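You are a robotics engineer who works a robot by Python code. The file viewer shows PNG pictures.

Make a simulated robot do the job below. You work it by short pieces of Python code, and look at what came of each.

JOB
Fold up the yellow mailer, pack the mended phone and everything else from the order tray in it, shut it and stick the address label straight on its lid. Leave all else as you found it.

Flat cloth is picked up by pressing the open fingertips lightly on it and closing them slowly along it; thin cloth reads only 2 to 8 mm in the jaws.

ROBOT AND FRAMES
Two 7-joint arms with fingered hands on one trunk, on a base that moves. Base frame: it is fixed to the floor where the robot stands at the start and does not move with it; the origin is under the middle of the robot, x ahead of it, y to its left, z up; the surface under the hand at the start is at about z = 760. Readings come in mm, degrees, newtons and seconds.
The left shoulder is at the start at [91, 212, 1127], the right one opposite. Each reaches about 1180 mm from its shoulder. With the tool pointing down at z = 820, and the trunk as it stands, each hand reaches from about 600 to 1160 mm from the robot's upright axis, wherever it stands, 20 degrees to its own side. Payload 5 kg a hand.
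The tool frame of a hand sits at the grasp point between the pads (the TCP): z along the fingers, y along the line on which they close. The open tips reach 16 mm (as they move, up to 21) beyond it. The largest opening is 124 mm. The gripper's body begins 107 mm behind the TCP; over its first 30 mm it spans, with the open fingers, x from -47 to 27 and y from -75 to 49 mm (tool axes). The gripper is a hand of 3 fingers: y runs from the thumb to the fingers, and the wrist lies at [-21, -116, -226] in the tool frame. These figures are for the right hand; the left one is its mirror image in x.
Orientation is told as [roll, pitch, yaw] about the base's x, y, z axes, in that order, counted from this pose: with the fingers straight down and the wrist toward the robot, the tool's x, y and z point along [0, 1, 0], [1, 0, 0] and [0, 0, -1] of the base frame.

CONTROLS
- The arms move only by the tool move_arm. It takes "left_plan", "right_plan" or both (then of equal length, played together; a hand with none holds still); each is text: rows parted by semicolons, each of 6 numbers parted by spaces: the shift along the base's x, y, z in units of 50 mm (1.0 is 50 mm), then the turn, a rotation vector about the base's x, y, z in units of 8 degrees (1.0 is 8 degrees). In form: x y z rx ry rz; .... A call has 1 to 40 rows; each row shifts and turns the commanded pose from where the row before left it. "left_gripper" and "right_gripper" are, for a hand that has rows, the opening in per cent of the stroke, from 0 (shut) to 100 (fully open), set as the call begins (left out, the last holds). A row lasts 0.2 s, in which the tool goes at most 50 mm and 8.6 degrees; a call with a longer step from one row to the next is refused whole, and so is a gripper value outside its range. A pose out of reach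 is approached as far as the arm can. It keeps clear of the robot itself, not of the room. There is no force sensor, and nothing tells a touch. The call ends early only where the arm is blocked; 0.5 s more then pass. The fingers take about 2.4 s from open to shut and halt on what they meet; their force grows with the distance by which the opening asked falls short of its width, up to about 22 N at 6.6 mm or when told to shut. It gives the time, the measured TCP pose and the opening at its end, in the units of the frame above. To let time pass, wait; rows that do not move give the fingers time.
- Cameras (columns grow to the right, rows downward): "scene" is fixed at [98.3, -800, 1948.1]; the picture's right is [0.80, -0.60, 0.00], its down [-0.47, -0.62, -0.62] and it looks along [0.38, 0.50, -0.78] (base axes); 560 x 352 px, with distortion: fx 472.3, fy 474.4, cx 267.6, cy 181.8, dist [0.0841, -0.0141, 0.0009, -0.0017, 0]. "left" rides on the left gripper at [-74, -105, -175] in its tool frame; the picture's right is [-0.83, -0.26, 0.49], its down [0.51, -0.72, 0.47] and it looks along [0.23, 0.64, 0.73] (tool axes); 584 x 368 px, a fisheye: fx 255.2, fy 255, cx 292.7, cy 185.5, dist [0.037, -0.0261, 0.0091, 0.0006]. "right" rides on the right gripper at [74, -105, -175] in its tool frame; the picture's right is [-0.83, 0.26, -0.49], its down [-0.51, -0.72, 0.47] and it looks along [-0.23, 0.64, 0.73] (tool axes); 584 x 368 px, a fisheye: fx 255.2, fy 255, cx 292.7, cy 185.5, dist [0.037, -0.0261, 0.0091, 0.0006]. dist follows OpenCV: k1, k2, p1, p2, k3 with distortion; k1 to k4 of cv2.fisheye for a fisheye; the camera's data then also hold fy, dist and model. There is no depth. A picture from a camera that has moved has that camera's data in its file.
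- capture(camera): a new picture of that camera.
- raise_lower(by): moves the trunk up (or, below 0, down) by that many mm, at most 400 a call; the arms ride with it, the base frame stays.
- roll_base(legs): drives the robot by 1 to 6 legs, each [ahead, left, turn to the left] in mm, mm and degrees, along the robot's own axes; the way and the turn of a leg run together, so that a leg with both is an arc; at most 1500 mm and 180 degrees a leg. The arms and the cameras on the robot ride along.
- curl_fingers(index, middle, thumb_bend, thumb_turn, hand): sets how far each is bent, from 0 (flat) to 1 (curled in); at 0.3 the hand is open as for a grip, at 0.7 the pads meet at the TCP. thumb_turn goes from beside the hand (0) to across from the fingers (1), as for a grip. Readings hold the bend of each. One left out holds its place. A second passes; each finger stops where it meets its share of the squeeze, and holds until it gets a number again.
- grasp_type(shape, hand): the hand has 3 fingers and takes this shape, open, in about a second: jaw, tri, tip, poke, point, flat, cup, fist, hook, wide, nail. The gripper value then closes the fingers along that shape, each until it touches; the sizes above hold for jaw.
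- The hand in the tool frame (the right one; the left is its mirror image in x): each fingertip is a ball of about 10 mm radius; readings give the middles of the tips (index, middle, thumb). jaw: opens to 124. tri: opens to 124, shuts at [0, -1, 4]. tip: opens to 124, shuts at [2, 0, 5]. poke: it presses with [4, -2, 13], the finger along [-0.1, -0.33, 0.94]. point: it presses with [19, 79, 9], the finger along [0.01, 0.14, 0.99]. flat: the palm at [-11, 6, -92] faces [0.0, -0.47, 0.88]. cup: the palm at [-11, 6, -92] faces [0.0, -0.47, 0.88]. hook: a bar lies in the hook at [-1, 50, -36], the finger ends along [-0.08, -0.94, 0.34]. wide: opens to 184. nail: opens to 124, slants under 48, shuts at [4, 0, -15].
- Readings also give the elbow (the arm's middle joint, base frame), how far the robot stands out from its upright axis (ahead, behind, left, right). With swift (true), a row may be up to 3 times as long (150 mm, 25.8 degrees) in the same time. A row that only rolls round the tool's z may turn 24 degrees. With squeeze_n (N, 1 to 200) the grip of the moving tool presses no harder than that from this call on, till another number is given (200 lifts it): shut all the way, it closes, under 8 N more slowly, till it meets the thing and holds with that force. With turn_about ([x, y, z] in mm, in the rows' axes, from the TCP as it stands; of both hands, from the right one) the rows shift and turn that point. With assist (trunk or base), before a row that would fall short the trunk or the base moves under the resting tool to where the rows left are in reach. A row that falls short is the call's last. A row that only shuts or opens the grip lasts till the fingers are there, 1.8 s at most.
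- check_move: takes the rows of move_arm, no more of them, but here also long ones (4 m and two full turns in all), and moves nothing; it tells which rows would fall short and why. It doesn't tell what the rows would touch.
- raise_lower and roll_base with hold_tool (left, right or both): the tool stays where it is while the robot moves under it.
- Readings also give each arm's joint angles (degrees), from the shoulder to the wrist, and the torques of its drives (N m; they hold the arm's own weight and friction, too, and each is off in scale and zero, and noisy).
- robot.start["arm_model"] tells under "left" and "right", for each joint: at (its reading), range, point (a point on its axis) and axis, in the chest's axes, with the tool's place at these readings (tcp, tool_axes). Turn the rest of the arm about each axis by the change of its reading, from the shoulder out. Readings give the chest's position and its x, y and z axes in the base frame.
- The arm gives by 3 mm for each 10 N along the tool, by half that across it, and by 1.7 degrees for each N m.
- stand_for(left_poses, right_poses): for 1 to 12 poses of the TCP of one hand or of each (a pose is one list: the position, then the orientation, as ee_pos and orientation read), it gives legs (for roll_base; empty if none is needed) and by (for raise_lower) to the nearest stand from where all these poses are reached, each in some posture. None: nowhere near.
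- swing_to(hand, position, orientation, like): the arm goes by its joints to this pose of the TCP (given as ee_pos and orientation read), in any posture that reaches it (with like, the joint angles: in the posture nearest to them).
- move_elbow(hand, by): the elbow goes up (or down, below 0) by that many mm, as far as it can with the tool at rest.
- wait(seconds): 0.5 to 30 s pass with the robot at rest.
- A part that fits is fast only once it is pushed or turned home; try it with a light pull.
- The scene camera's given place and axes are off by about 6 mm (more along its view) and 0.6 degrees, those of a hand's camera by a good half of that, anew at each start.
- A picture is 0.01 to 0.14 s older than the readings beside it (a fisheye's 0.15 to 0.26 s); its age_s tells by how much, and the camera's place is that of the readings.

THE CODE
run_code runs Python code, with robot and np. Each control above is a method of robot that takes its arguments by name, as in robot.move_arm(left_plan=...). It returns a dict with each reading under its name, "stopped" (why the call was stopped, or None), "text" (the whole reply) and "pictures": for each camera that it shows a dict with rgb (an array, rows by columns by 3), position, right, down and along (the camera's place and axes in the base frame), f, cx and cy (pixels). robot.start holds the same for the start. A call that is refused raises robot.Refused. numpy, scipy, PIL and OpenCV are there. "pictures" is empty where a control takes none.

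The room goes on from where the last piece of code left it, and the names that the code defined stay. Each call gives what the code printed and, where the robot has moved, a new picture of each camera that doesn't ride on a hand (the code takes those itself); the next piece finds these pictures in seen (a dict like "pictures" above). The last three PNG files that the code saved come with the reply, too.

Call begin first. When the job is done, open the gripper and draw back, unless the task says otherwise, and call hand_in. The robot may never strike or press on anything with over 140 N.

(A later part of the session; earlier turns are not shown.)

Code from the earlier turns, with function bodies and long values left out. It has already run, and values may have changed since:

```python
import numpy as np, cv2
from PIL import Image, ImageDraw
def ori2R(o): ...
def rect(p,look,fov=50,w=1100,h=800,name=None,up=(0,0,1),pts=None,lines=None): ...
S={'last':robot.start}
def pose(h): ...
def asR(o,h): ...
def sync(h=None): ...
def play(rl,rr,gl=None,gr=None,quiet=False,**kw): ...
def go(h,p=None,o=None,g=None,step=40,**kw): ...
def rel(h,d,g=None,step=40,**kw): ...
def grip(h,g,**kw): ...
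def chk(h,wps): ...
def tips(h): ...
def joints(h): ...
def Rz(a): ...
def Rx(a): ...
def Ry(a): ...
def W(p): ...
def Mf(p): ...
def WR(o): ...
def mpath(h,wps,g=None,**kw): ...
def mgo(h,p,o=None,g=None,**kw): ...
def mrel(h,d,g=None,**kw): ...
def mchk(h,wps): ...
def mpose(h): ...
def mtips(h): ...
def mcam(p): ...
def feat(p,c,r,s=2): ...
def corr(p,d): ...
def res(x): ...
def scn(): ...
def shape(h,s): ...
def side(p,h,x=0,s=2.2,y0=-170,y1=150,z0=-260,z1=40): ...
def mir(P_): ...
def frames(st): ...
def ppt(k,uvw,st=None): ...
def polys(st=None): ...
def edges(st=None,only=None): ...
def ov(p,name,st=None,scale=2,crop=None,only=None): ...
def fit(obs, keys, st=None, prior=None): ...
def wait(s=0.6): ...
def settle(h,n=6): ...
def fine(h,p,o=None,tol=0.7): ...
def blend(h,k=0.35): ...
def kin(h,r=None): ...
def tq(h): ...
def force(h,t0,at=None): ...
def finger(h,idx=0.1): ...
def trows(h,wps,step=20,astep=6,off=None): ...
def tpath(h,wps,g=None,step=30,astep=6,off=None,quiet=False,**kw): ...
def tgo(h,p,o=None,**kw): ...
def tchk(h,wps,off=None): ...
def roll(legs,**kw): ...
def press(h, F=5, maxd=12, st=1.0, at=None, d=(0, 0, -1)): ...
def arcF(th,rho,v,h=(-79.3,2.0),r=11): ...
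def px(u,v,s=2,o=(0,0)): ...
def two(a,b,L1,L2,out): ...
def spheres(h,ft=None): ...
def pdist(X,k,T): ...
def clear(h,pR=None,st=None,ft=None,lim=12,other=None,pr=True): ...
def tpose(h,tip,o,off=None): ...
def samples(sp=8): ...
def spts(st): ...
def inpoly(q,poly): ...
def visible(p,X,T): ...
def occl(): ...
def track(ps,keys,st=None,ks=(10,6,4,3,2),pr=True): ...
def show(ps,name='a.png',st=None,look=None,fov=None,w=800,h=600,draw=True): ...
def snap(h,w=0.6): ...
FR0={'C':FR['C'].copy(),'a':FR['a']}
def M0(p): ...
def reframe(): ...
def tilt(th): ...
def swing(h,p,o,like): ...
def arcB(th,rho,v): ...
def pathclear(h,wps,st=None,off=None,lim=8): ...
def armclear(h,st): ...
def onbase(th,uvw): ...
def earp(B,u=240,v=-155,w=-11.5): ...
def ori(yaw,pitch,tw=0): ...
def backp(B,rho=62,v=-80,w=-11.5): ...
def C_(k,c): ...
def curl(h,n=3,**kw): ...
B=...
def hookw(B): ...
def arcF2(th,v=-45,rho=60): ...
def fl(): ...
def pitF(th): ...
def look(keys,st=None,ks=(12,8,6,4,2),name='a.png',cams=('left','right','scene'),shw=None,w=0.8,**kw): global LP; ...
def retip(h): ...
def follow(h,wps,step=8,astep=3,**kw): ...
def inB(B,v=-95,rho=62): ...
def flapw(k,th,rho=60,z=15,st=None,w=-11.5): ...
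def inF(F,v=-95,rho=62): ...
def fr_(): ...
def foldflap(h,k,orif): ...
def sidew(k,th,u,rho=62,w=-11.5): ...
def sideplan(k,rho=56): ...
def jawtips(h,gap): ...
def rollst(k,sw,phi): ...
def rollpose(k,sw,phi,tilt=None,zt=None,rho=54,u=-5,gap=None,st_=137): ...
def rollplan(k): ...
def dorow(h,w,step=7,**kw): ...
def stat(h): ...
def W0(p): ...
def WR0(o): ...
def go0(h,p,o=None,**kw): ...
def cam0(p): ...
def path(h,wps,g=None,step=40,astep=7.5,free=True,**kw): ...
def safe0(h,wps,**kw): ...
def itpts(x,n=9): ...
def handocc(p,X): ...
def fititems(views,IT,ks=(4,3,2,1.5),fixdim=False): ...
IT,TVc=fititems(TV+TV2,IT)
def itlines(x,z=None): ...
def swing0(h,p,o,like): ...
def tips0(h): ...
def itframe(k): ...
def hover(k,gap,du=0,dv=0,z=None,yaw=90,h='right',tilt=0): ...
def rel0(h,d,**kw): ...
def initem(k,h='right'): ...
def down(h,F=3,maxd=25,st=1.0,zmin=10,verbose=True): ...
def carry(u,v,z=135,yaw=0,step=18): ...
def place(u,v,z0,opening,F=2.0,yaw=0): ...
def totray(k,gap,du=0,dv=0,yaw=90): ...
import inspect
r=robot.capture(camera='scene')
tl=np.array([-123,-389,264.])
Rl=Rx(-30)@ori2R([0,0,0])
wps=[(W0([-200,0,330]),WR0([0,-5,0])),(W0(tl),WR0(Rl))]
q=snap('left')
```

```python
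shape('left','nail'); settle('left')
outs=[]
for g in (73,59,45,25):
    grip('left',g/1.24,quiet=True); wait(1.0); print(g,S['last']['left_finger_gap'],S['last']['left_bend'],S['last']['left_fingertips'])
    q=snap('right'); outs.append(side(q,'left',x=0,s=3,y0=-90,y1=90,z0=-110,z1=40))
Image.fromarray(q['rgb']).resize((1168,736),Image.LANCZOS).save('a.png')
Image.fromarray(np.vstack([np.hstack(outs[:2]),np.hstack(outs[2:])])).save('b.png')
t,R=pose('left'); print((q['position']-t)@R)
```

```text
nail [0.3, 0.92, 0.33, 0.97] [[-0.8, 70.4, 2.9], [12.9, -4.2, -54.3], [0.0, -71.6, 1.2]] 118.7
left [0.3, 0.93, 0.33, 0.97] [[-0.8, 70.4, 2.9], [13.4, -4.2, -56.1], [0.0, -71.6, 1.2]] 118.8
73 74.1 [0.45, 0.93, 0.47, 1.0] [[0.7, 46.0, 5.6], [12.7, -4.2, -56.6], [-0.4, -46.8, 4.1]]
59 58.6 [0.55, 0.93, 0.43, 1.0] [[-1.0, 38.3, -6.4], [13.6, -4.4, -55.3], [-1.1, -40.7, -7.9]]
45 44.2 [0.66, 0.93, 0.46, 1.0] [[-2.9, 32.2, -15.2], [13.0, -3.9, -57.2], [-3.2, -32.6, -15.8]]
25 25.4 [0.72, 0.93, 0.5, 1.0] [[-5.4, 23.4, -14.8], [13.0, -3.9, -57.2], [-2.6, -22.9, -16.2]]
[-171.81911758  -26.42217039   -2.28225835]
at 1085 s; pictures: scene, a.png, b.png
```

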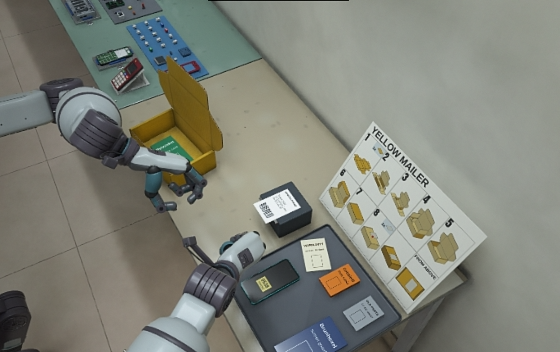

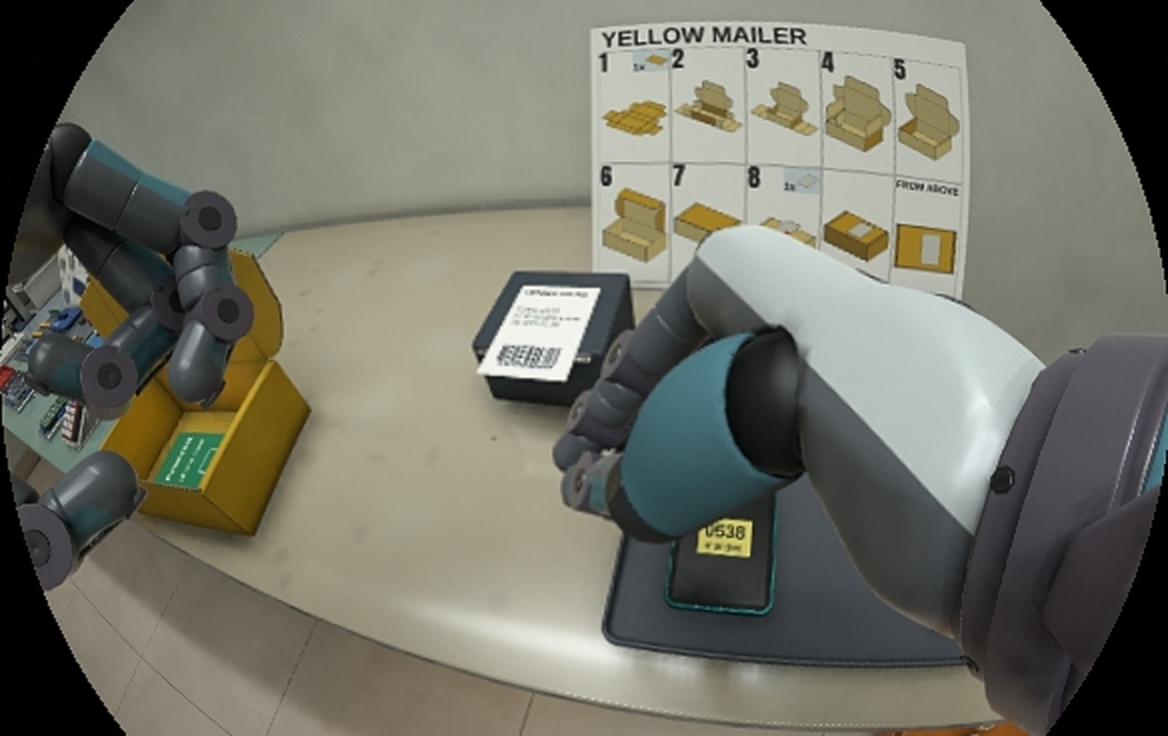

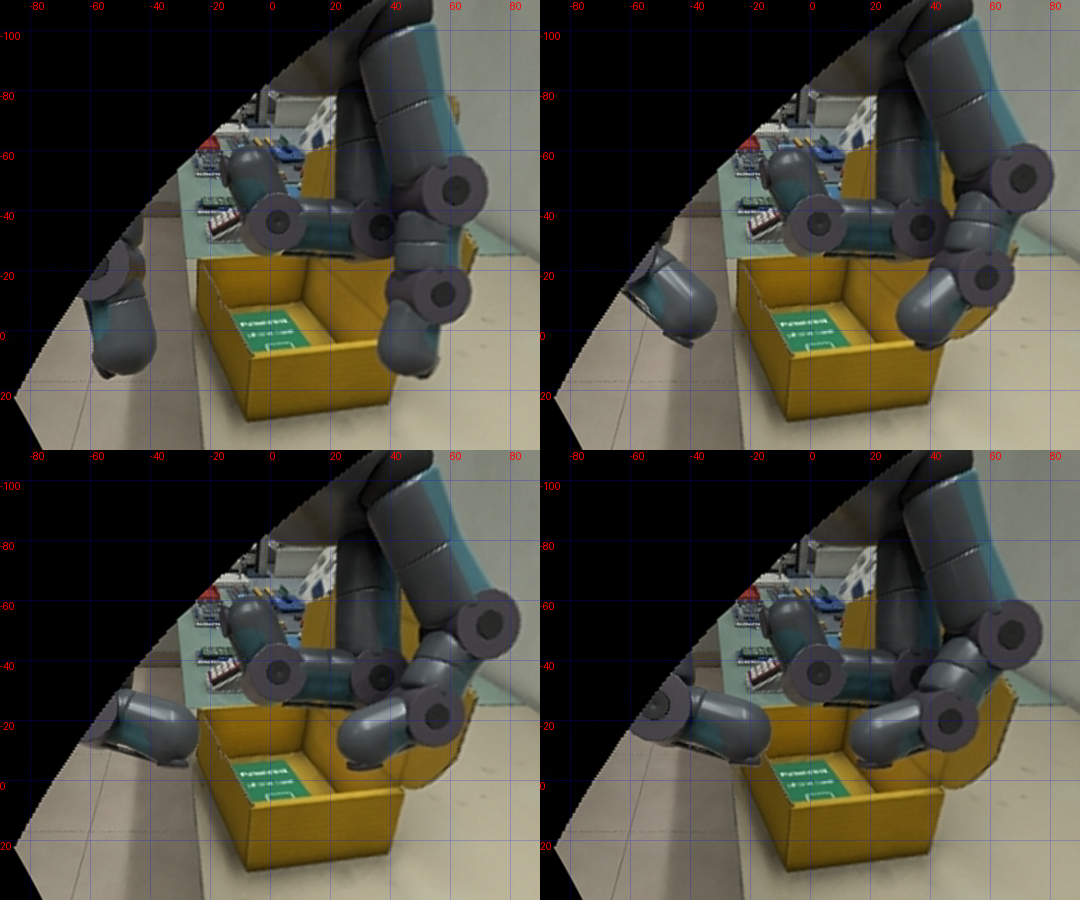

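```python
rel0('left',[35,0,0],step=12,quiet=True)
outs=[]
def sv(tag):
    wait(0.8); print(tag,S['last']['left_finger_gap'],S['last']['left_bend'],S['last']['left_fingertips'])
    q=snap('right'); im=Image.fromarray(side(q,'left',x=0,s=2.6,y0=-110,y1=110,z0=-70,z1=30)); d=ImageDraw.Draw(im)
    for t in S['last']['left_fingertips']:
        y,z=(t[1]+110)*2.6,(t[2]+70)*2.6; d.ellipse([y-1,z-1,y+1,z+1],fill=(255,0,0))
    d.text((240,240),tag,fill=(255,255,255)); outs.append(np.array(im))
for g in (66,52):
    grip('left',g/1.24,quiet=True); sv('nail %d'%g)
shape('left','jaw'); settle('left')
for g in (95,70):
    grip('left',g/1.24,quiet=True); sv('jaw %d'%g)
shape('left','wide'); settle('left'); grip('left',150/1.84,quiet=True); sv('wide 150')
grip('left',70/1.84,quiet=True); sv('wide 70')
shape('left','hook'); settle('left'); sv('hook')
shape('left','tri'); settle('left'); grip('left',70/1.24,quiet=True); sv('tri 70')
Image.fromarray(np.vstack([np.hstack(outs[i:i+2]) for i in range(0,8,2)])).save('b.png')
```

```text
nail 66 65.3 [0.51, 0.93, 0.49, 1.0] [[0.1, 41.6, 1.5], [13.0, -3.9, -57.2], [-0.2, -44.3, -1.3]]
nail 52 51.4 [0.61, 0.93, 0.43, 1.0] [[-1.7, 35.2, -10.8], [13.2, -4.1, -55.9], [-3.5, -35.8, -12.5]]
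jaw [0.31, 0.36, 0.34, 0.98] [[-7.8, 70.9, 4.2], [16.0, 62.5, 5.3], [-1.4, -71.0, 2.8]] 111.7
left [0.3, 0.3, 0.32, 0.97] [[-9.3, 70.7, 4.1], [16.4, 71.6, 5.1], [0.8, -71.5, 2.1]] 121.5
jaw 95 94.8 [0.39, 0.39, 0.39, 0.99] [[-9.0, 57.5, 5.1], [16.1, 57.6, 5.5], [0.1, -57.5, 3.8]]
jaw 70 70.0 [0.47, 0.47, 0.47, 1.0] [[-9.0, 45.5, 4.8], [16.2, 44.5, 5.2], [-0.4, -45.6, 4.1]]
wide [0.16, 0.19, 0.0, 1.0] [[-9.8, 99.9, -17.8], [15.7, 96.0, -13.8], [0.1, -102.0, -17.5]] 174.7
left [0.15, 0.16, 0.0, 1.0] [[-8.2, 101.4, -19.3], [15.6, 102.1, -17.9], [0.5, -103.1, -20.1]] 184.0
wide 150 149.7 [0.25, 0.24, 0.0, 1.0] [[-9.1, 84.2, -4.5], [15.9, 85.2, -2.9], [-0.3, -85.2, -5.5]]
wide 70 69.9 [0.47, 0.47, 0.48, 1.0] [[-8.3, 44.0, 4.6], [14.7, 45.4, 5.4], [-0.3, -45.5, 4.6]]
hook [0.58, 0.51, 0.75, 0.13] [[-12.5, 41.8, -19.4], [15.3, 47.4, -12.1], [-60.6, 60.9, -53.0]] 40.1
left [0.59, 0.52, 0.77, 0.13] [[-12.2, 42.3, -19.5], [15.5, 46.3, -11.6], [-61.9, 58.8, -51.2]] 40.1
hook 40.1 [0.59, 0.52, 0.77, 0.13] [[-12.2, 42.3, -19.5], [15.5, 46.3, -11.6], [-61.9, 58.8, -51.2]]
tri [0.31, 0.31, 0.34, 0.92] [[-12.7, 70.9, 4.2], [13.5, 70.2, 3.9], [-8.8, -65.3, 5.0]] 114.9
left [0.3, 0.3, 0.34, 0.97] [[-12.1, 72.3, 4.1], [11.7, 71.8, 4.8], [0.2, -71.8, 1.5]] 117.3
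tri 70 69.1 [0.47, 0.47, 0.48, 1.0] [[-12.0, 43.9, 5.7], [12.2, 44.6, 4.7], [0.8, -46.0, 3.1]]
at 1118 s; pictures: scene, b.png
```

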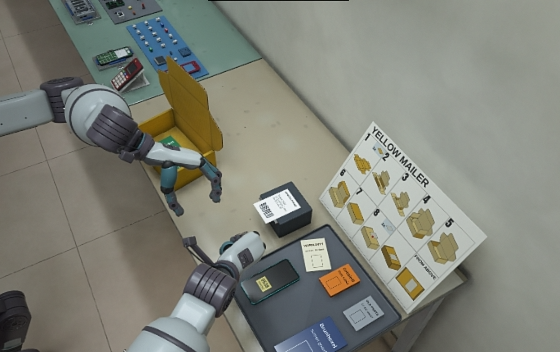

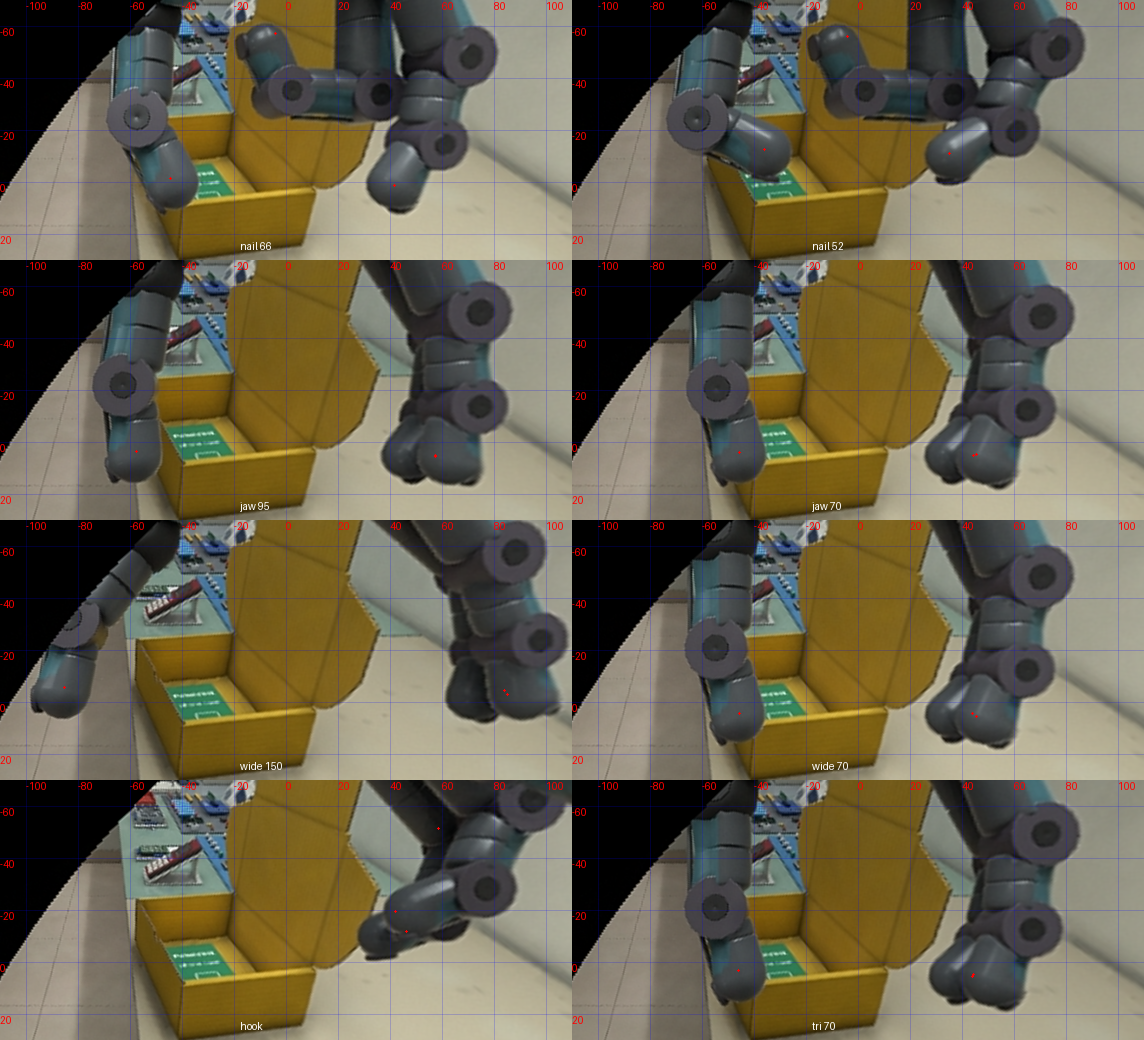

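```python
shape('left','jaw'); settle('left')
print(safe0('left',[([-200,0,330],[0,-5,0]),([-230,230,290],[0,-5,0])],step=30,astep=5,quiet=True))
shape('right','wide'); settle('right')
IT['phone']=[35,-540,2.9,150.7,73,9.9]
p_,o_=hover('phone',160,0,0,z=70,yaw=0)
print(safe0('right',[([10,-530,140],[10,0,0]),(p_,o_)],g=165/1.84,step=20,astep=5,quiet=True))
q=snap('right',0.8); new,qq=fititems([q],{k:IT[k] for k in ('phone','warr')},ks=(5,3,2),fixdim=True)
rect(qq[0],W0([40,-540,5]),fov=65,name='a.png',lines=itlines(new['phone'])+itlines(new['warr']))
print(S['last']['right_finger_gap'],initem('phone'))
```

```text
jaw [0.3, 0.3, 0.3, 0.97] [[-8.3, 71.3, 4.2], [15.4, 71.5, 4.4], [0.3, -71.3, 3.4]] 119.1
left [0.3, 0.3, 0.32, 0.97] [[-8.3, 71.3, 4.2], [16.0, 71.5, 4.4], [0.1, -72.3, 1.6]] 121.8
every row is in reach
left fingertips at the last pose, as now bent (base frame): [[392.0, 440.0, 1051.0], [397.0, 465.0, 1050.0], [253.0, 473.0, 1041.0]]
True
wide [0.16, 0.17, 0.0, 1.0] [[8.5, 98.6, -17.3], [-15.9, 99.9, -15.9], [-1.4, -98.1, -15.2]] 176.3
right [0.14, 0.16, 0.0, 1.0] [[8.2, 101.3, -18.8], [-15.6, 102.1, -18.7], [0.8, -102.9, -20.4]] 183.6
every row is in reach
right fingertips at the last pose, as now bent (base frame): [[559.0, -346.0, 848.0], [557.0, -371.0, 848.0], [356.0, -332.0, 849.0]]
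True
{'phone': [33.5, -542.4, 2.5, 150.1, 74.0, 9.8], 'warr': [186.9, -531.2, 68.8, 101.5, 71.5, 4.9]} med 0.06
166.1 [[92.2, 9.2, 79.1], [91.6, -15.3, 78.4], [-93.8, 0.4, 80.5]]
at 1131 s; pictures: scene, a.png
```

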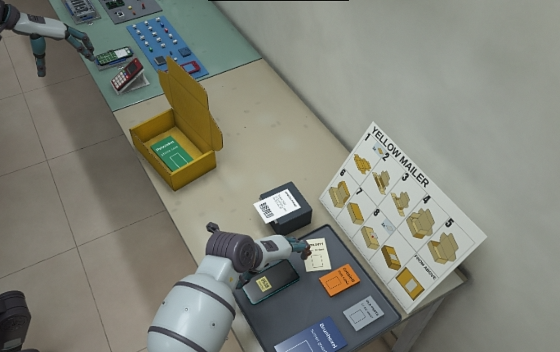

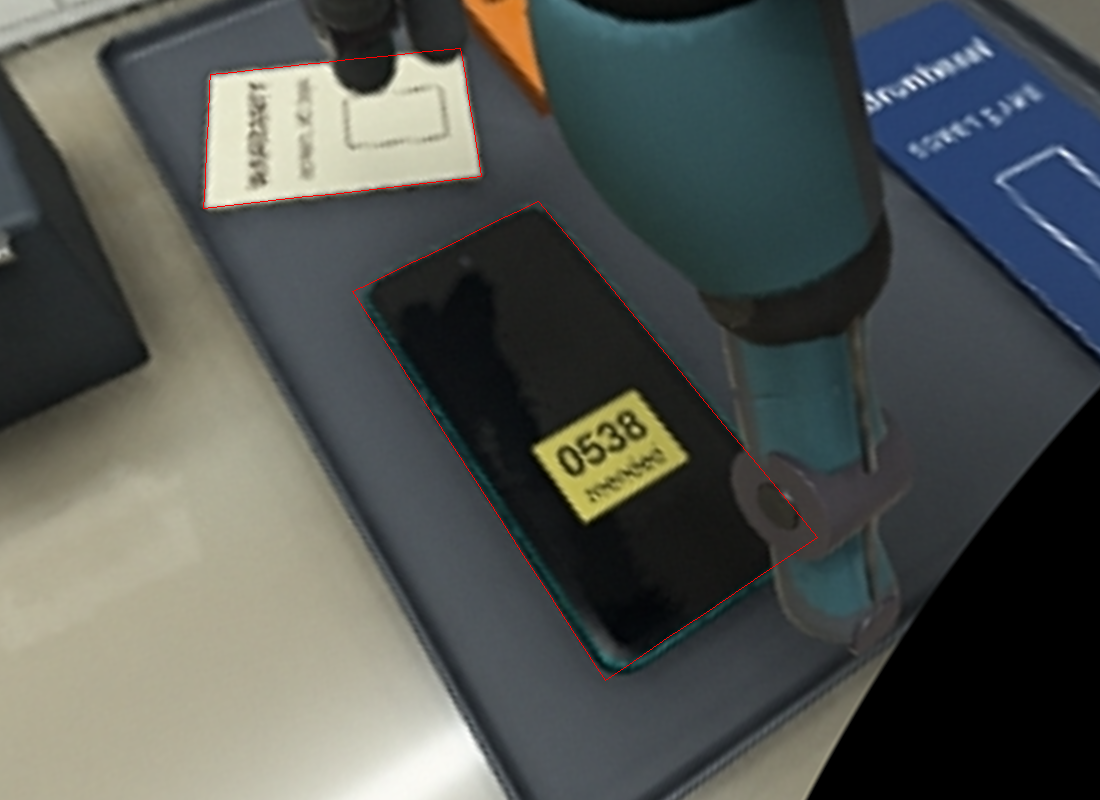

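```python
IT['phone']=new['phone']; IT['warr']=new['warr']
grip('right',156/1.84,quiet=True); wait(0.6); print(S['last']['right_finger_gap'],S['last']['right_fingertips'])
p_,o_=hover('phone',156,2,2,z=22,yaw=0); go0('right',p_,o_,step=10,quiet=True); print(initem('phone'))
q=snap('right',0.6); new,qq=fititems([q],{k:IT[k] for k in ('phone',)},ks=(4,3,2),fixdim=True)
rect(qq[0],W0([20,-540,5]),fov=70,name='a.png',lines=itlines(new['phone']))
```

```text
155.6 [[7.5, 87.2, -5.5], [-16.4, 87.9, -5.5], [0.3, -87.8, -8.0]]
[[89.0, 8.7, 27.4], [89.8, -15.2, 27.5], [-85.9, 0.9, 30.5]]
{'phone': [35.5, -541.7, 3.0, 150.2, 73.9, 9.8]} med 0.1
at 1135 s; pictures: scene, a.png
```

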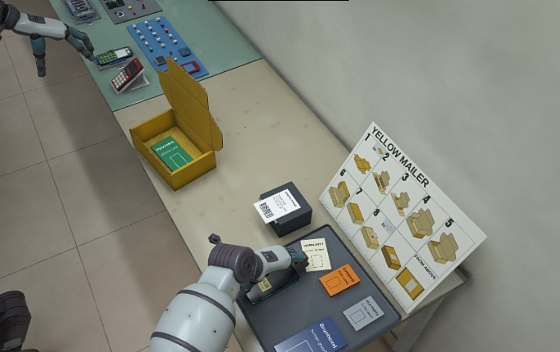

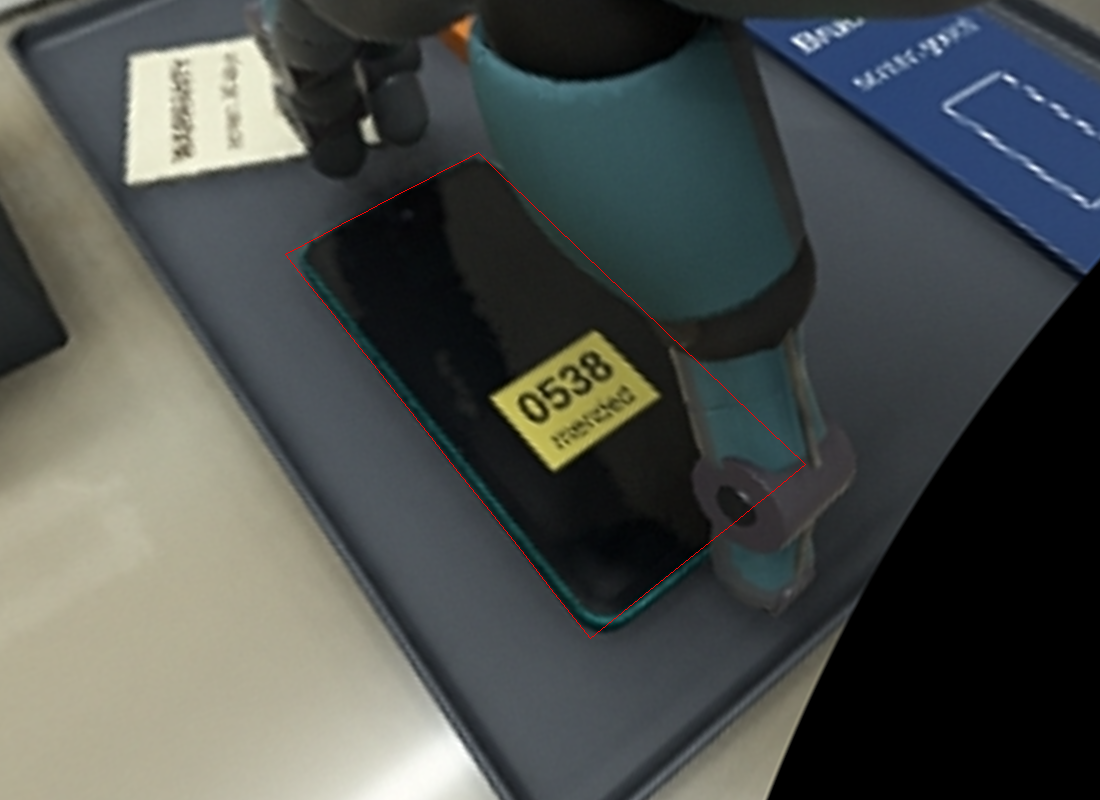

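```python
IT['phone']=[34.8,-542,2.8,150.2,73.9,9.8]
p_,o_=hover('phone',156,0.5,2,z=13,yaw=0,tilt=-0.7); go0('right',p_,o_,step=6,quiet=True); print(initem('phone'))
down('right',2.5,maxd=12,st=1.0,zmin=2); print(initem('phone'))
grip('right',0,quiet=True,squeeze_n=20); wait(1.0); print(S['last']['right_finger_gap'],initem('phone'),force('right',S['t0right'],pose('right')[0]))
qa=snap('right',0.3)
for i in range(4):
    rel0('right',[0,0,2.0],free=False,quiet=True); print(S['last']['right_finger_gap'],initem('phone'),force('right',S['t0right'],pose('right')[0]))
qb=snap('right',0.6)
A=np.array(rect(qa,W0([20,-540,5]),fov=70,w=800,h=600,lines=itlines(IT['phone']))); B=np.array(rect(qb,W0([20,-540,5]),fov=70,w=800,h=600,lines=itlines(IT['phone'])))
Image.fromarray(np.hstack([A,B])).save('a.png')
```

```text
[[86.2, 9.1, 19.0], [86.9, -14.8, 19.1], [-88.8, 2.2, 20.0]]
down [(9.9, -0.2), (8.9, 0.4), (7.9, 1.4), (6.9, 2.7)] tips z [14.3 14.4 13.6]
[[87.8, 8.4, 14.3], [88.4, -15.5, 14.4], [-88.4, 1.4, 13.6]]
147.0 [[85.1, 9.1, 18.6], [84.3, -14.4, 13.5], [-86.6, 1.1, 16.5]] [10.9  0.6  7.6]
Traceback (most recent call last):
  File "code129", line 6, in <module>
    qa=snap('right',0.3)
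  File "code29", line 93, in snap
    p=corr(_snap(h,w),DC[h]); p['occ']=occl(); return p
           ~~~~~^^^^^
  File "code11", line 3, in snap
    if w: upd(robot.wait(seconds=w))
              ~~~~~~~~~~^^^^^^^^^^^
Refused: 0.3 is not a number from 0.5 to 30
at 1140 s; pictures: scene
```

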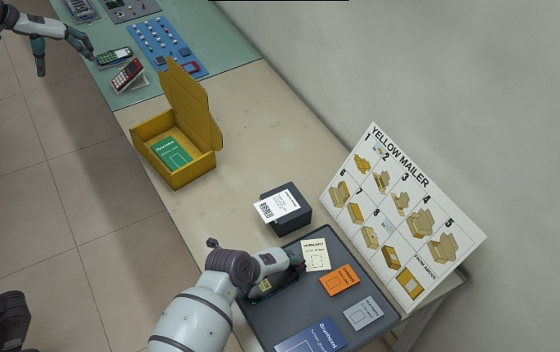

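```python
qa=snap('right',0.5); print(S['last']['right_finger_gap'],initem('phone'),force('right',S['t0right'],pose('right')[0]))
for i in range(5):
    rel0('right',[0,0,1.5],free=False,quiet=True); print(S['last']['right_finger_gap'],initem('phone'),force('right',S['t0right'],pose('right')[0]))
qb=snap('right',0.6)
A=np.array(rect(qa,W0([20,-540,5]),fov=70,w=800,h=600,lines=itlines(IT['phone']))); B=np.array(rect(qb,W0([20,-540,5]),fov=70,w=800,h=600,lines=itlines(IT['phone'])))
Image.fromarray(np.hstack([A,B])).save('a.png')
```

```text
145.7 [[82.0, 8.9, 17.5], [84.1, -14.1, 15.3], [-83.5, 1.6, 15.4]] [9.5 1.1 7.8]
143.1 [[80.7, 7.7, 17.9], [82.8, -14.8, 14.8], [-84.8, 1.1, 15.1]] [5.7 0.4 8. ]
143.7 [[80.9, 9.0, 17.8], [83.5, -15.6, 14.5], [-84.8, 1.3, 15.4]] [5.7 0.2 4.1]
144.1 [[80.8, 9.9, 18.0], [83.1, -15.0, 14.9], [-83.0, 0.8, 16.7]] [5.8 0.2 4.7]
144.1 [[80.8, 10.3, 18.8], [83.2, -14.3, 15.5], [-81.7, 1.7, 18.9]] [ 5.  -0.   3.7]
144.0 [[80.0, 9.8, 18.9], [80.5, -14.4, 14.1], [-82.4, 0.6, 19.5]] [4.9 0.6 2.9]
Traceback (most recent call last):
  File "code130", line 7, in <module>
    Image.fromarray(np.hstack([A,B])).save('a.png')
    ~~~~~~~~~~~~~~~^^^^^^^^^^^^^^^^^^
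TypeError: Cannot handle this data type: (1, 1), |O
at 1144 s; pictures: scene
```

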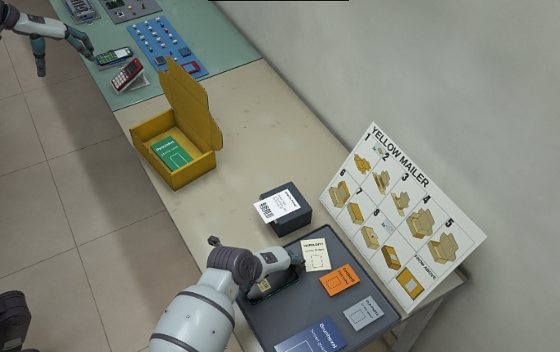

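```python
def rv(q,look,fov=70,w=800,h=600,lines=None,up=(0,0,1)):
    rect(q,look,fov=fov,w=w,h=h,lines=lines,name='_t.png',up=up); import os; A=np.array(Image.open('_t.png').convert('RGB')); os.remove('_t.png'); return A
for i in range(4):
    rel0('right',[0,0,1.5],free=False,quiet=True); print(S['last']['right_finger_gap'],initem('phone'),force('right',S['t0right'],pose('right')[0]))
qc=snap('right',0.6)
Image.fromarray(np.hstack([rv(q,W0([20,-540,5]),lines=itlines(IT['phone'])) for q in (qa,qc)])).save('a.png')
```

```text
140.6 [[80.1, 8.7, 17.8], [81.0, -15.2, 15.5], [-80.6, 1.2, 20.9]] [3.4 0.4 3.4]
139.1 [[76.7, 9.9, 18.7], [76.9, -14.4, 14.6], [-81.9, 1.5, 21.2]] [2.2 0.1 3.6]
137.4 [[76.0, 9.5, 19.1], [75.4, -13.3, 16.1], [-78.8, 1.5, 21.7]] [3.1 0.2 1.7]
136.3 [[74.6, 9.8, 19.7], [71.8, -14.7, 17.4], [-77.2, 2.1, 23.7]] [ 0.7 -0.   1.4]
at 1147 s; pictures: scene, a.png
```

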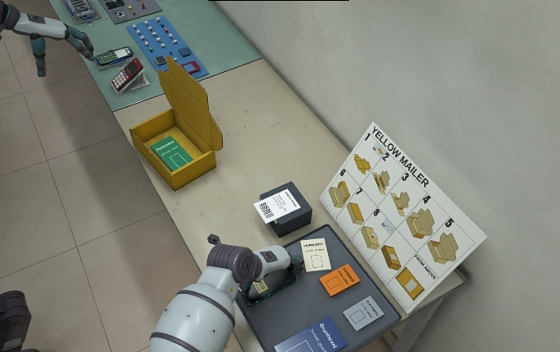

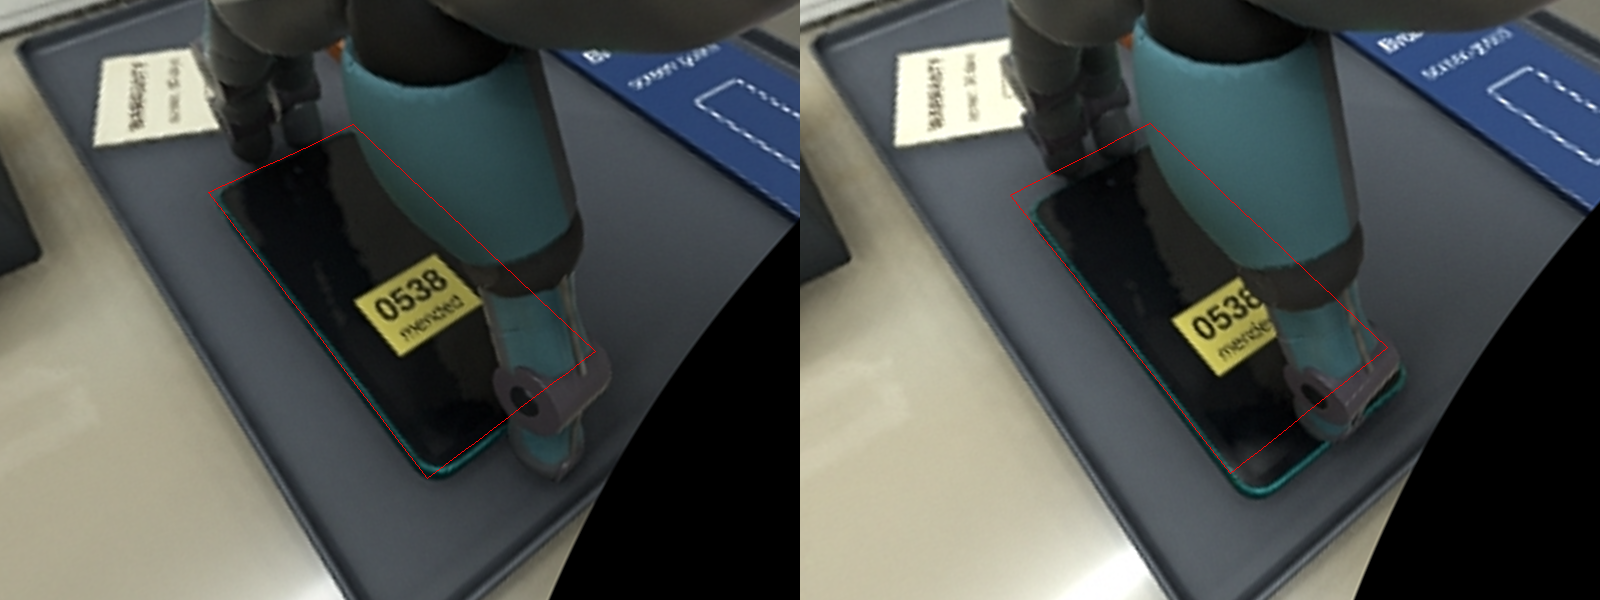

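```python
rel0('right',[0,0,15],step=6,free=False,quiet=True); grip('right',90,quiet=True); rel0('right',[0,0,60],step=15,quiet=True)
shape('right','nail'); settle('right')
IT['phone']=[27,-542,2.8,150.2,73.9,9.8]
p_,o_=hover('phone',80,0,0,z=45,yaw=90)
print(safe0('right',[([20,-540,95],[0,0,45]),(p_,o_)],g=80/1.24,step=20,astep=6,quiet=True))
q=snap('right',0.8); new,qq=fititems([q],{k:IT[k] for k in ('phone',)},ks=(6,4,3,2),fixdim=True)
rect(qq[0],W0([27,-540,5]),fov=65,name='a.png',lines=itlines(new['phone']))
IT['phone']=new['phone']; print(S['last']['right_finger_gap'],initem('phone'),S['last']['right_fingertips'])
```

```text
nail [0.31, 0.9, 0.34, 0.97] [[1.2, 70.5, 3.3], [-13.0, -3.8, -49.7], [2.4, -73.3, 2.4]] 110.6
right [0.3, 0.93, 0.3, 0.97] [[0.3, 70.8, 3.4], [-12.8, -3.7, -56.4], [-0.1, -72.2, 1.8]] 124.2
every row is in reach
right fingertips at the last pose, as now bent (base frame): [[459.0, -273.0, 801.0], [463.0, -349.0, 860.0], [442.0, -415.0, 802.0]]
True
{'phone': [24.3, -539.8, 1.7, 150.2, 73.9, 9.8]} med 0.04
79.5 [[2.0, 47.7, 39.6], [16.0, -5.5, 102.0], [4.4, -52.5, 40.2]] [[0.1, 48.7, 5.3], [-13.0, -4.5, -57.4], [-0.2, -51.6, 4.1]]
at 1157 s; pictures: scene, a.png
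```

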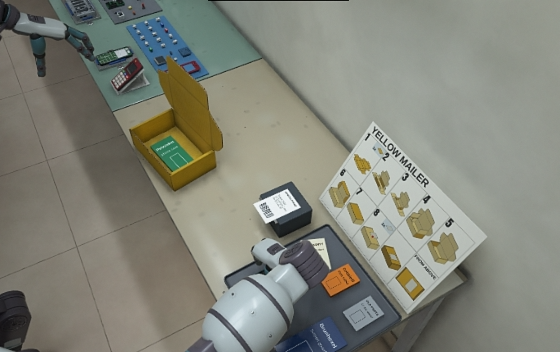

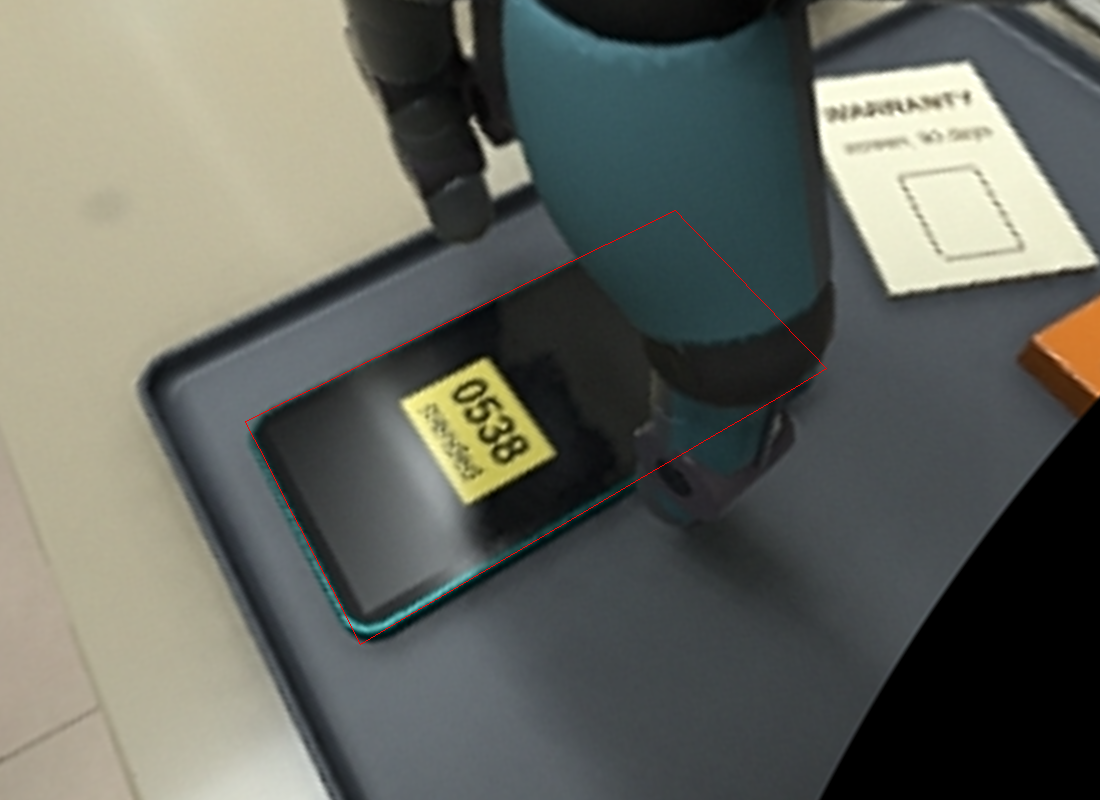

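```python
def trylift(k,n=6,st=1.5,h='right'):
    for i in range(n):
        rel0(h,[0,0,st],free=False,quiet=True); t=initem(k,h); print(S['last'][h+'_finger_gap'],t[0],t[2],force(h,S['t0'+h],pose(h)[0]))
p_,o_=hover('phone',80,-3,2,z=26,yaw=90); go0('right',p_,o_,step=8,quiet=True); print(initem('phone'))
down('right',3,maxd=12,st=1.0,zmin=12); print(initem('phone'))
grip('right',0,quiet=True,squeeze_n=6); wait(1.5); print(S['last']['right_finger_gap'],initem('phone'),force('right',S['t0right'],pose('right')[0]))
qa=snap('right',0.5); print(S['last']['right_finger_gap'],initem('phone'))
trylift('phone',7)
qb=snap('right',0.5)
Image.fromarray(np.hstack([rv(q,W0([20,-540,5]),lines=itlines(IT['phone'])) for q in (qa,qb)])).save('a.png')
```

```text
[[-2.3, 49.6, 21.8], [10.9, -3.5, 84.6], [-2.0, -50.7, 23.2]]
down [(23.4, 0.2), (22.4, -0.1), (21.4, -0.1), (20.4, 0.1), (19.4, 1.6), (18.4, 3.4)] tips z [14.7 77.3 15.7]
[[-2.4, 48.8, 14.7], [10.9, -4.5, 77.3], [-2.1, -51.5, 15.7]]
68.3 [[-2.7, 41.1, 21.2], [10.7, -2.0, 87.6], [-2.5, -41.4, 18.8]] [ 0.  -0.2  4.5]
68.3 [[-2.7, 41.1, 21.2], [10.7, -2.0, 87.6], [-2.5, -41.4, 18.8]]
68.3 [-4.0, 40.9, 20.8] [-3.8, -40.8, 18.8] [0.8 0.2 2.5]
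68.4 [-4.0, 40.6, 20.8] [-3.9, -41.1, 19.0] [0.6 0.3 1. ]
68.4 [-3.4, 39.9, 24.0] [-3.2, -39.9, 21.4] [ 0.7  0.6 -0.5]
68.3 [-3.5, 37.9, 25.3] [-2.5, -38.2, 22.4] [ 0.3  0.3 -0.5]
47.7 [-5.8, 33.3, 40.9] [-5.5, -35.4, 42.0] [0.1 0.2 0. ]
27.8 [-7.4, 20.8, 42.8] [-5.1, -25.4, 44.8] [ 0.3  0.2 -0.3]
6.9 [-8.2, 9.9, 43.0] [-5.4, -18.4, 45.3] [ 0.1  0.3 -0.2]
at 1170 s; pictures: scene, a.png
```

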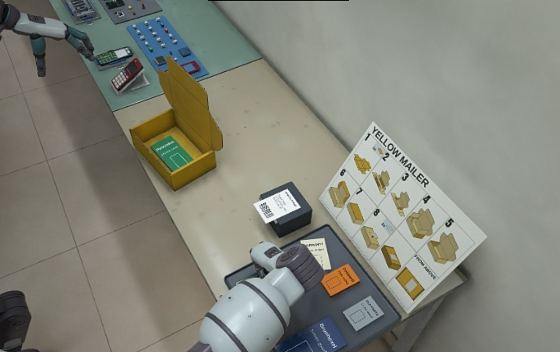

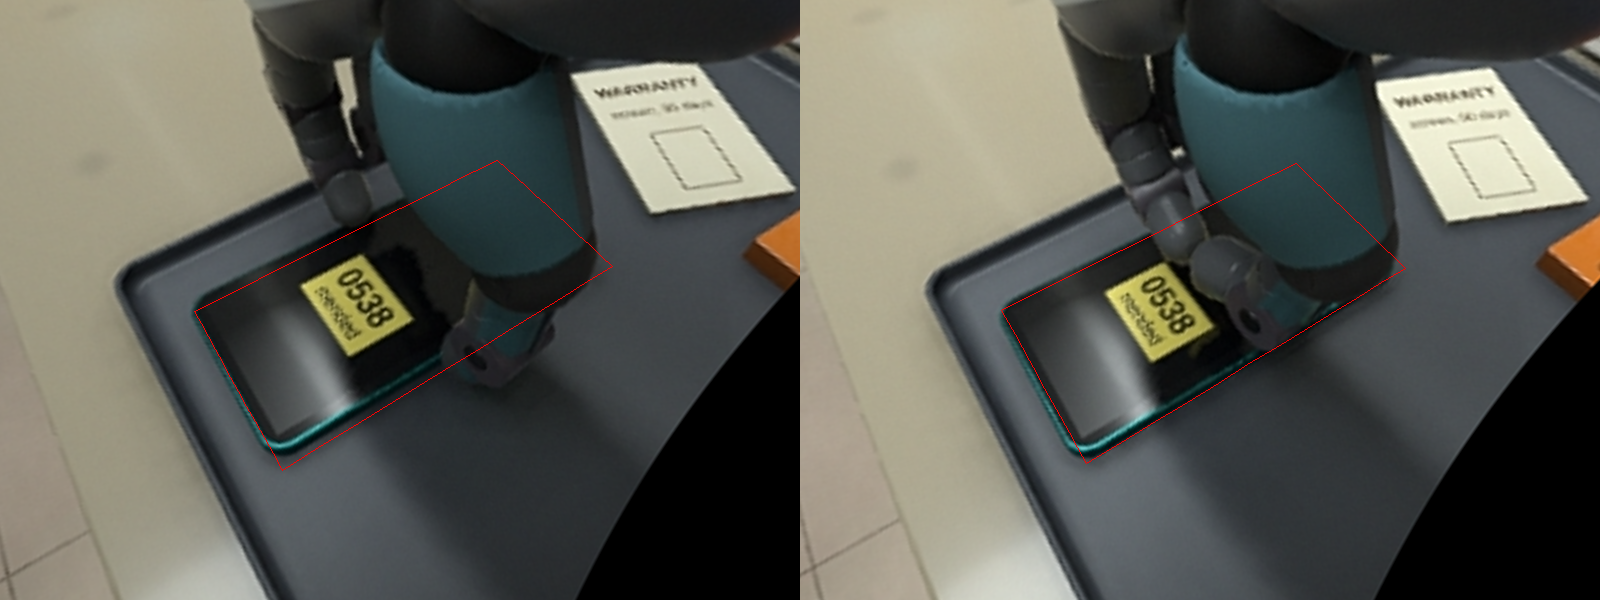

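```python
rel0('right',[0,0,70],step=15,quiet=True)
shape('right','wide'); settle('right')
print(safe0('right',[([0,-420,130],[0,0,45]),([-10,-290,60],[0,0,0]),([-10,-290,20],[0,-0.5,0])],g=150/1.84,step=20,astep=6,quiet=True))
wait(0.6); print(tips0('right'))
def sweep(d,n):
    T=[]
    for i in range(n):
        rel0('right',d,free=False,quiet=True); T.append((tq('right').copy(),tips0('right').copy()))
    return T
a1=sweep([0,3,0],6); a2=sweep([0,-3,0],6)
down('right',8,maxd=20,st=1.0,zmin=-3)
b1=sweep([0,3,0],6); b2=sweep([0,-3,0],10)
def fdiff(t,t0,h='right',at=None):
    ax,pt,tcp=kin(h); at=pose(h)[0] if at is None else at
    J=np.cross(ax,(at-pt)/1000); w=1/np.array([.5,.5,.3,.3,.08,.06,.04])
    return (np.linalg.lstsq(J*w[:,None],-(t-t0)*w,rcond=None)[0]@Rz(FR0['a'])).round(1)
t1=np.mean([t for t,_ in a1[2:]],0); t2=np.mean([t for t,_ in a2[2:]],0)
for t,p in b1: print('+',fdiff(t,t1),p[:,1],p[:,2])
for t,p in b2: print('-',fdiff(t,t2),p[:,1],p[:,2])
rel0('right',[0,0,40],step=10,quiet=True)
```

```text
wide [0.19, 0.18, 0.0, 1.0] [[5.5, 94.6, -15.5], [-16.5, 97.9, -16.1], [-1.3, -100.1, -15.2]] 174.8
right [0.14, 0.16, 0.0, 1.0] [[9.5, 101.3, -19.4], [-16.8, 101.9, -17.4], [-0.3, -102.8, -19.5]] 183.2
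every row is in reach
right fingertips at the last pose, as now bent (base frame): [[556.0, -96.0, 799.0], [553.0, -121.0, 798.0], [353.0, -71.0, 798.0]]
True
[[  75.1 -281.1   23.1]
 [  76.5 -304.8   23.5]
 [ -93.3 -289.2   24.3]]
  err right [-0.2 -0.2  6.8]
down [(5.5, 2.1), (4.5, 2.9), (3.5, 4.3), (2.5, 7.2), (1.5, 7.7), (0.5, 7.6), (-0.5, 9.0)] tips z [11.2 11.2  9.4]
  err right [-1.6 -2.6  7.2]
  err right [ 0.4 -1.6  6. ]
  err right [-0.8 -1.4  6. ]
  err right [-1.  -1.3  6.8]
  err right [ 0.6 -2.2  6.4]
  err right [ 0.  -1.9  6.1]
  err right [-1.8 -0.2  6.5]
  err right [-0.5  1.4  6.8]
  err right [0.7 1.8 6.2]
  err right [0.7 1.7 6.6]
  err right [1.6 2.3 6.7]
  err right [-0.1  0.8  7.2]
  err right [0.7 2.4 5.7]
  err right [-0.4  2.2  5.8]
  err right [0.3 1.4 6.6]
+ [ 0.1 -2.7 10.3] [-281.4 -304.7 -290.7] [11.7 11.8  9.2]
+ [-1.1 -6.6 13.6] [-277.3 -302.  -286. ] [10.4 10.8 11.2]
+ [-0.4 -5.9 12.6] [-274.2 -297.  -281. ] [10.4 11.5 10. ]
+ [ 0.2 -5.3 12.5] [-271.5 -295.8 -277.7] [11.6 11.3 10.4]
+ [-0.3 -5.7 13.2] [-269.1 -293.4 -276.3] [11.2 10.9  9.6]
+ [-0.  -5.4 12.1] [-265.9 -290.  -273.1] [10.9 10.2  9.3]
- [ 1.2 -0.7 11.3] [-267.  -288.7 -272.6] [11.  11.1  9.8]
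- [3.1 5.4 8.9] [-268.2 -288.7 -274.4] [11.4 10.8 10.3]
- [4.  7.7 9.2] [-270.1 -292.5 -278.2] [10.9 10.9  9.7]
- [3.7 6.1 8.1] [-273.1 -296.7 -283.9] [11.3 11.9 10.2]
- [4.6 6.9 7.7] [-275.2 -298.7 -281.8] [11.3 11.9  9.8]
- [2.6 6.  8.5] [-280.3 -303.  -286.4] [11.8 10.8 10.3]
- [3.9 7.4 9. ] [-281.6 -304.3 -290.3] [10.3  9.3  8.5]
- [4.6 7.5 8.6] [-284.7 -307.3 -293.4] [9.5 8.5 7.6]
- [3.7 6.2 7.7] [-288.  -310.6 -297.3] [10.4  9.4  9.5]
- [5.1 7.7 9.7] [-291.4 -314.1 -300. ] [11.2 10.2  9.9]
at 1206 s; pictures: scene
```

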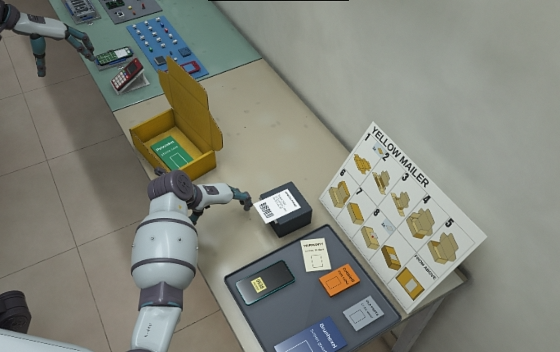

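```python
print(safe0('right',[([-10,-290,130],[0,0,0]),([20,-540,130],[0,0,0])],g=120/1.84,step=25,quiet=True))
q=snap('right',0.6); new,qq=fititems([q],{k:IT[k] for k in ('phone',)},ks=(6,4,3,2),fixdim=True); IT['phone']=new['phone']
p_,o_=hover('phone',120,0,2,z=32,yaw=0,tilt=-0.5); go0('right',p_,o_,step=15,quiet=True); print(initem('phone'))
down('right',3,maxd=16,st=1.0,zmin=14); print(initem('phone'))
for i in range(4): rel0('right',[3,0,0],free=False,quiet=True); print(initem('phone'))
rel0('right',[0,0,30],step=10,quiet=True)
q=snap('right',0.6); new,qq=fititems([q],{k:IT[k] for k in ('phone',)},ks=(10,6,4,3,2),fixdim=True)
rect(qq[0],W0([20,-540,5]),fov=65,name='a.png',lines=itlines(new['phone']))
```

```text
every row is in reach
right fingertips at the last pose, as now bent (base frame): [[528.0, -346.0, 893.0], [525.0, -369.0, 892.0], [360.0, -326.0, 894.0]]
True
{'phone': [22.1, -539.3, 1.4, 150.2, 70.9, 9.8]} med 0.06
[[70.8, 9.2, 28.8], [70.8, -14.9, 26.8], [-70.5, 1.8, 29.1]]
down [(28.9, 0.0), (27.9, 1.1), (26.9, 1.8), (25.9, 3.0), (24.9, 3.0), (23.9, 4.1)] tips z [25.3 23.4 23.9]
[[70.7, 9.7, 25.3], [70.2, -14.6, 23.4], [-70.6, 1.8, 23.9]]
[[73.2, 9.9, 23.0], [72.2, -14.0, 20.5], [-68.1, 2.0, 21.6]]
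[[75.3, 9.2, 24.1], [74.2, -14.7, 21.6], [-66.0, 1.8, 23.2]]
[[78.2, 10.5, 21.2], [79.1, -12.4, 18.9], [-61.7, 3.3, 20.4]]
[[81.2, 9.8, 19.9], [82.3, -14.4, 18.8], [-57.4, 2.4, 21.3]]
{'phone': [23.6, -539.2, 1.2, 150.3, 70.9, 9.9]} med 0.1
at 1220 s; pictures: scene, a.png
```

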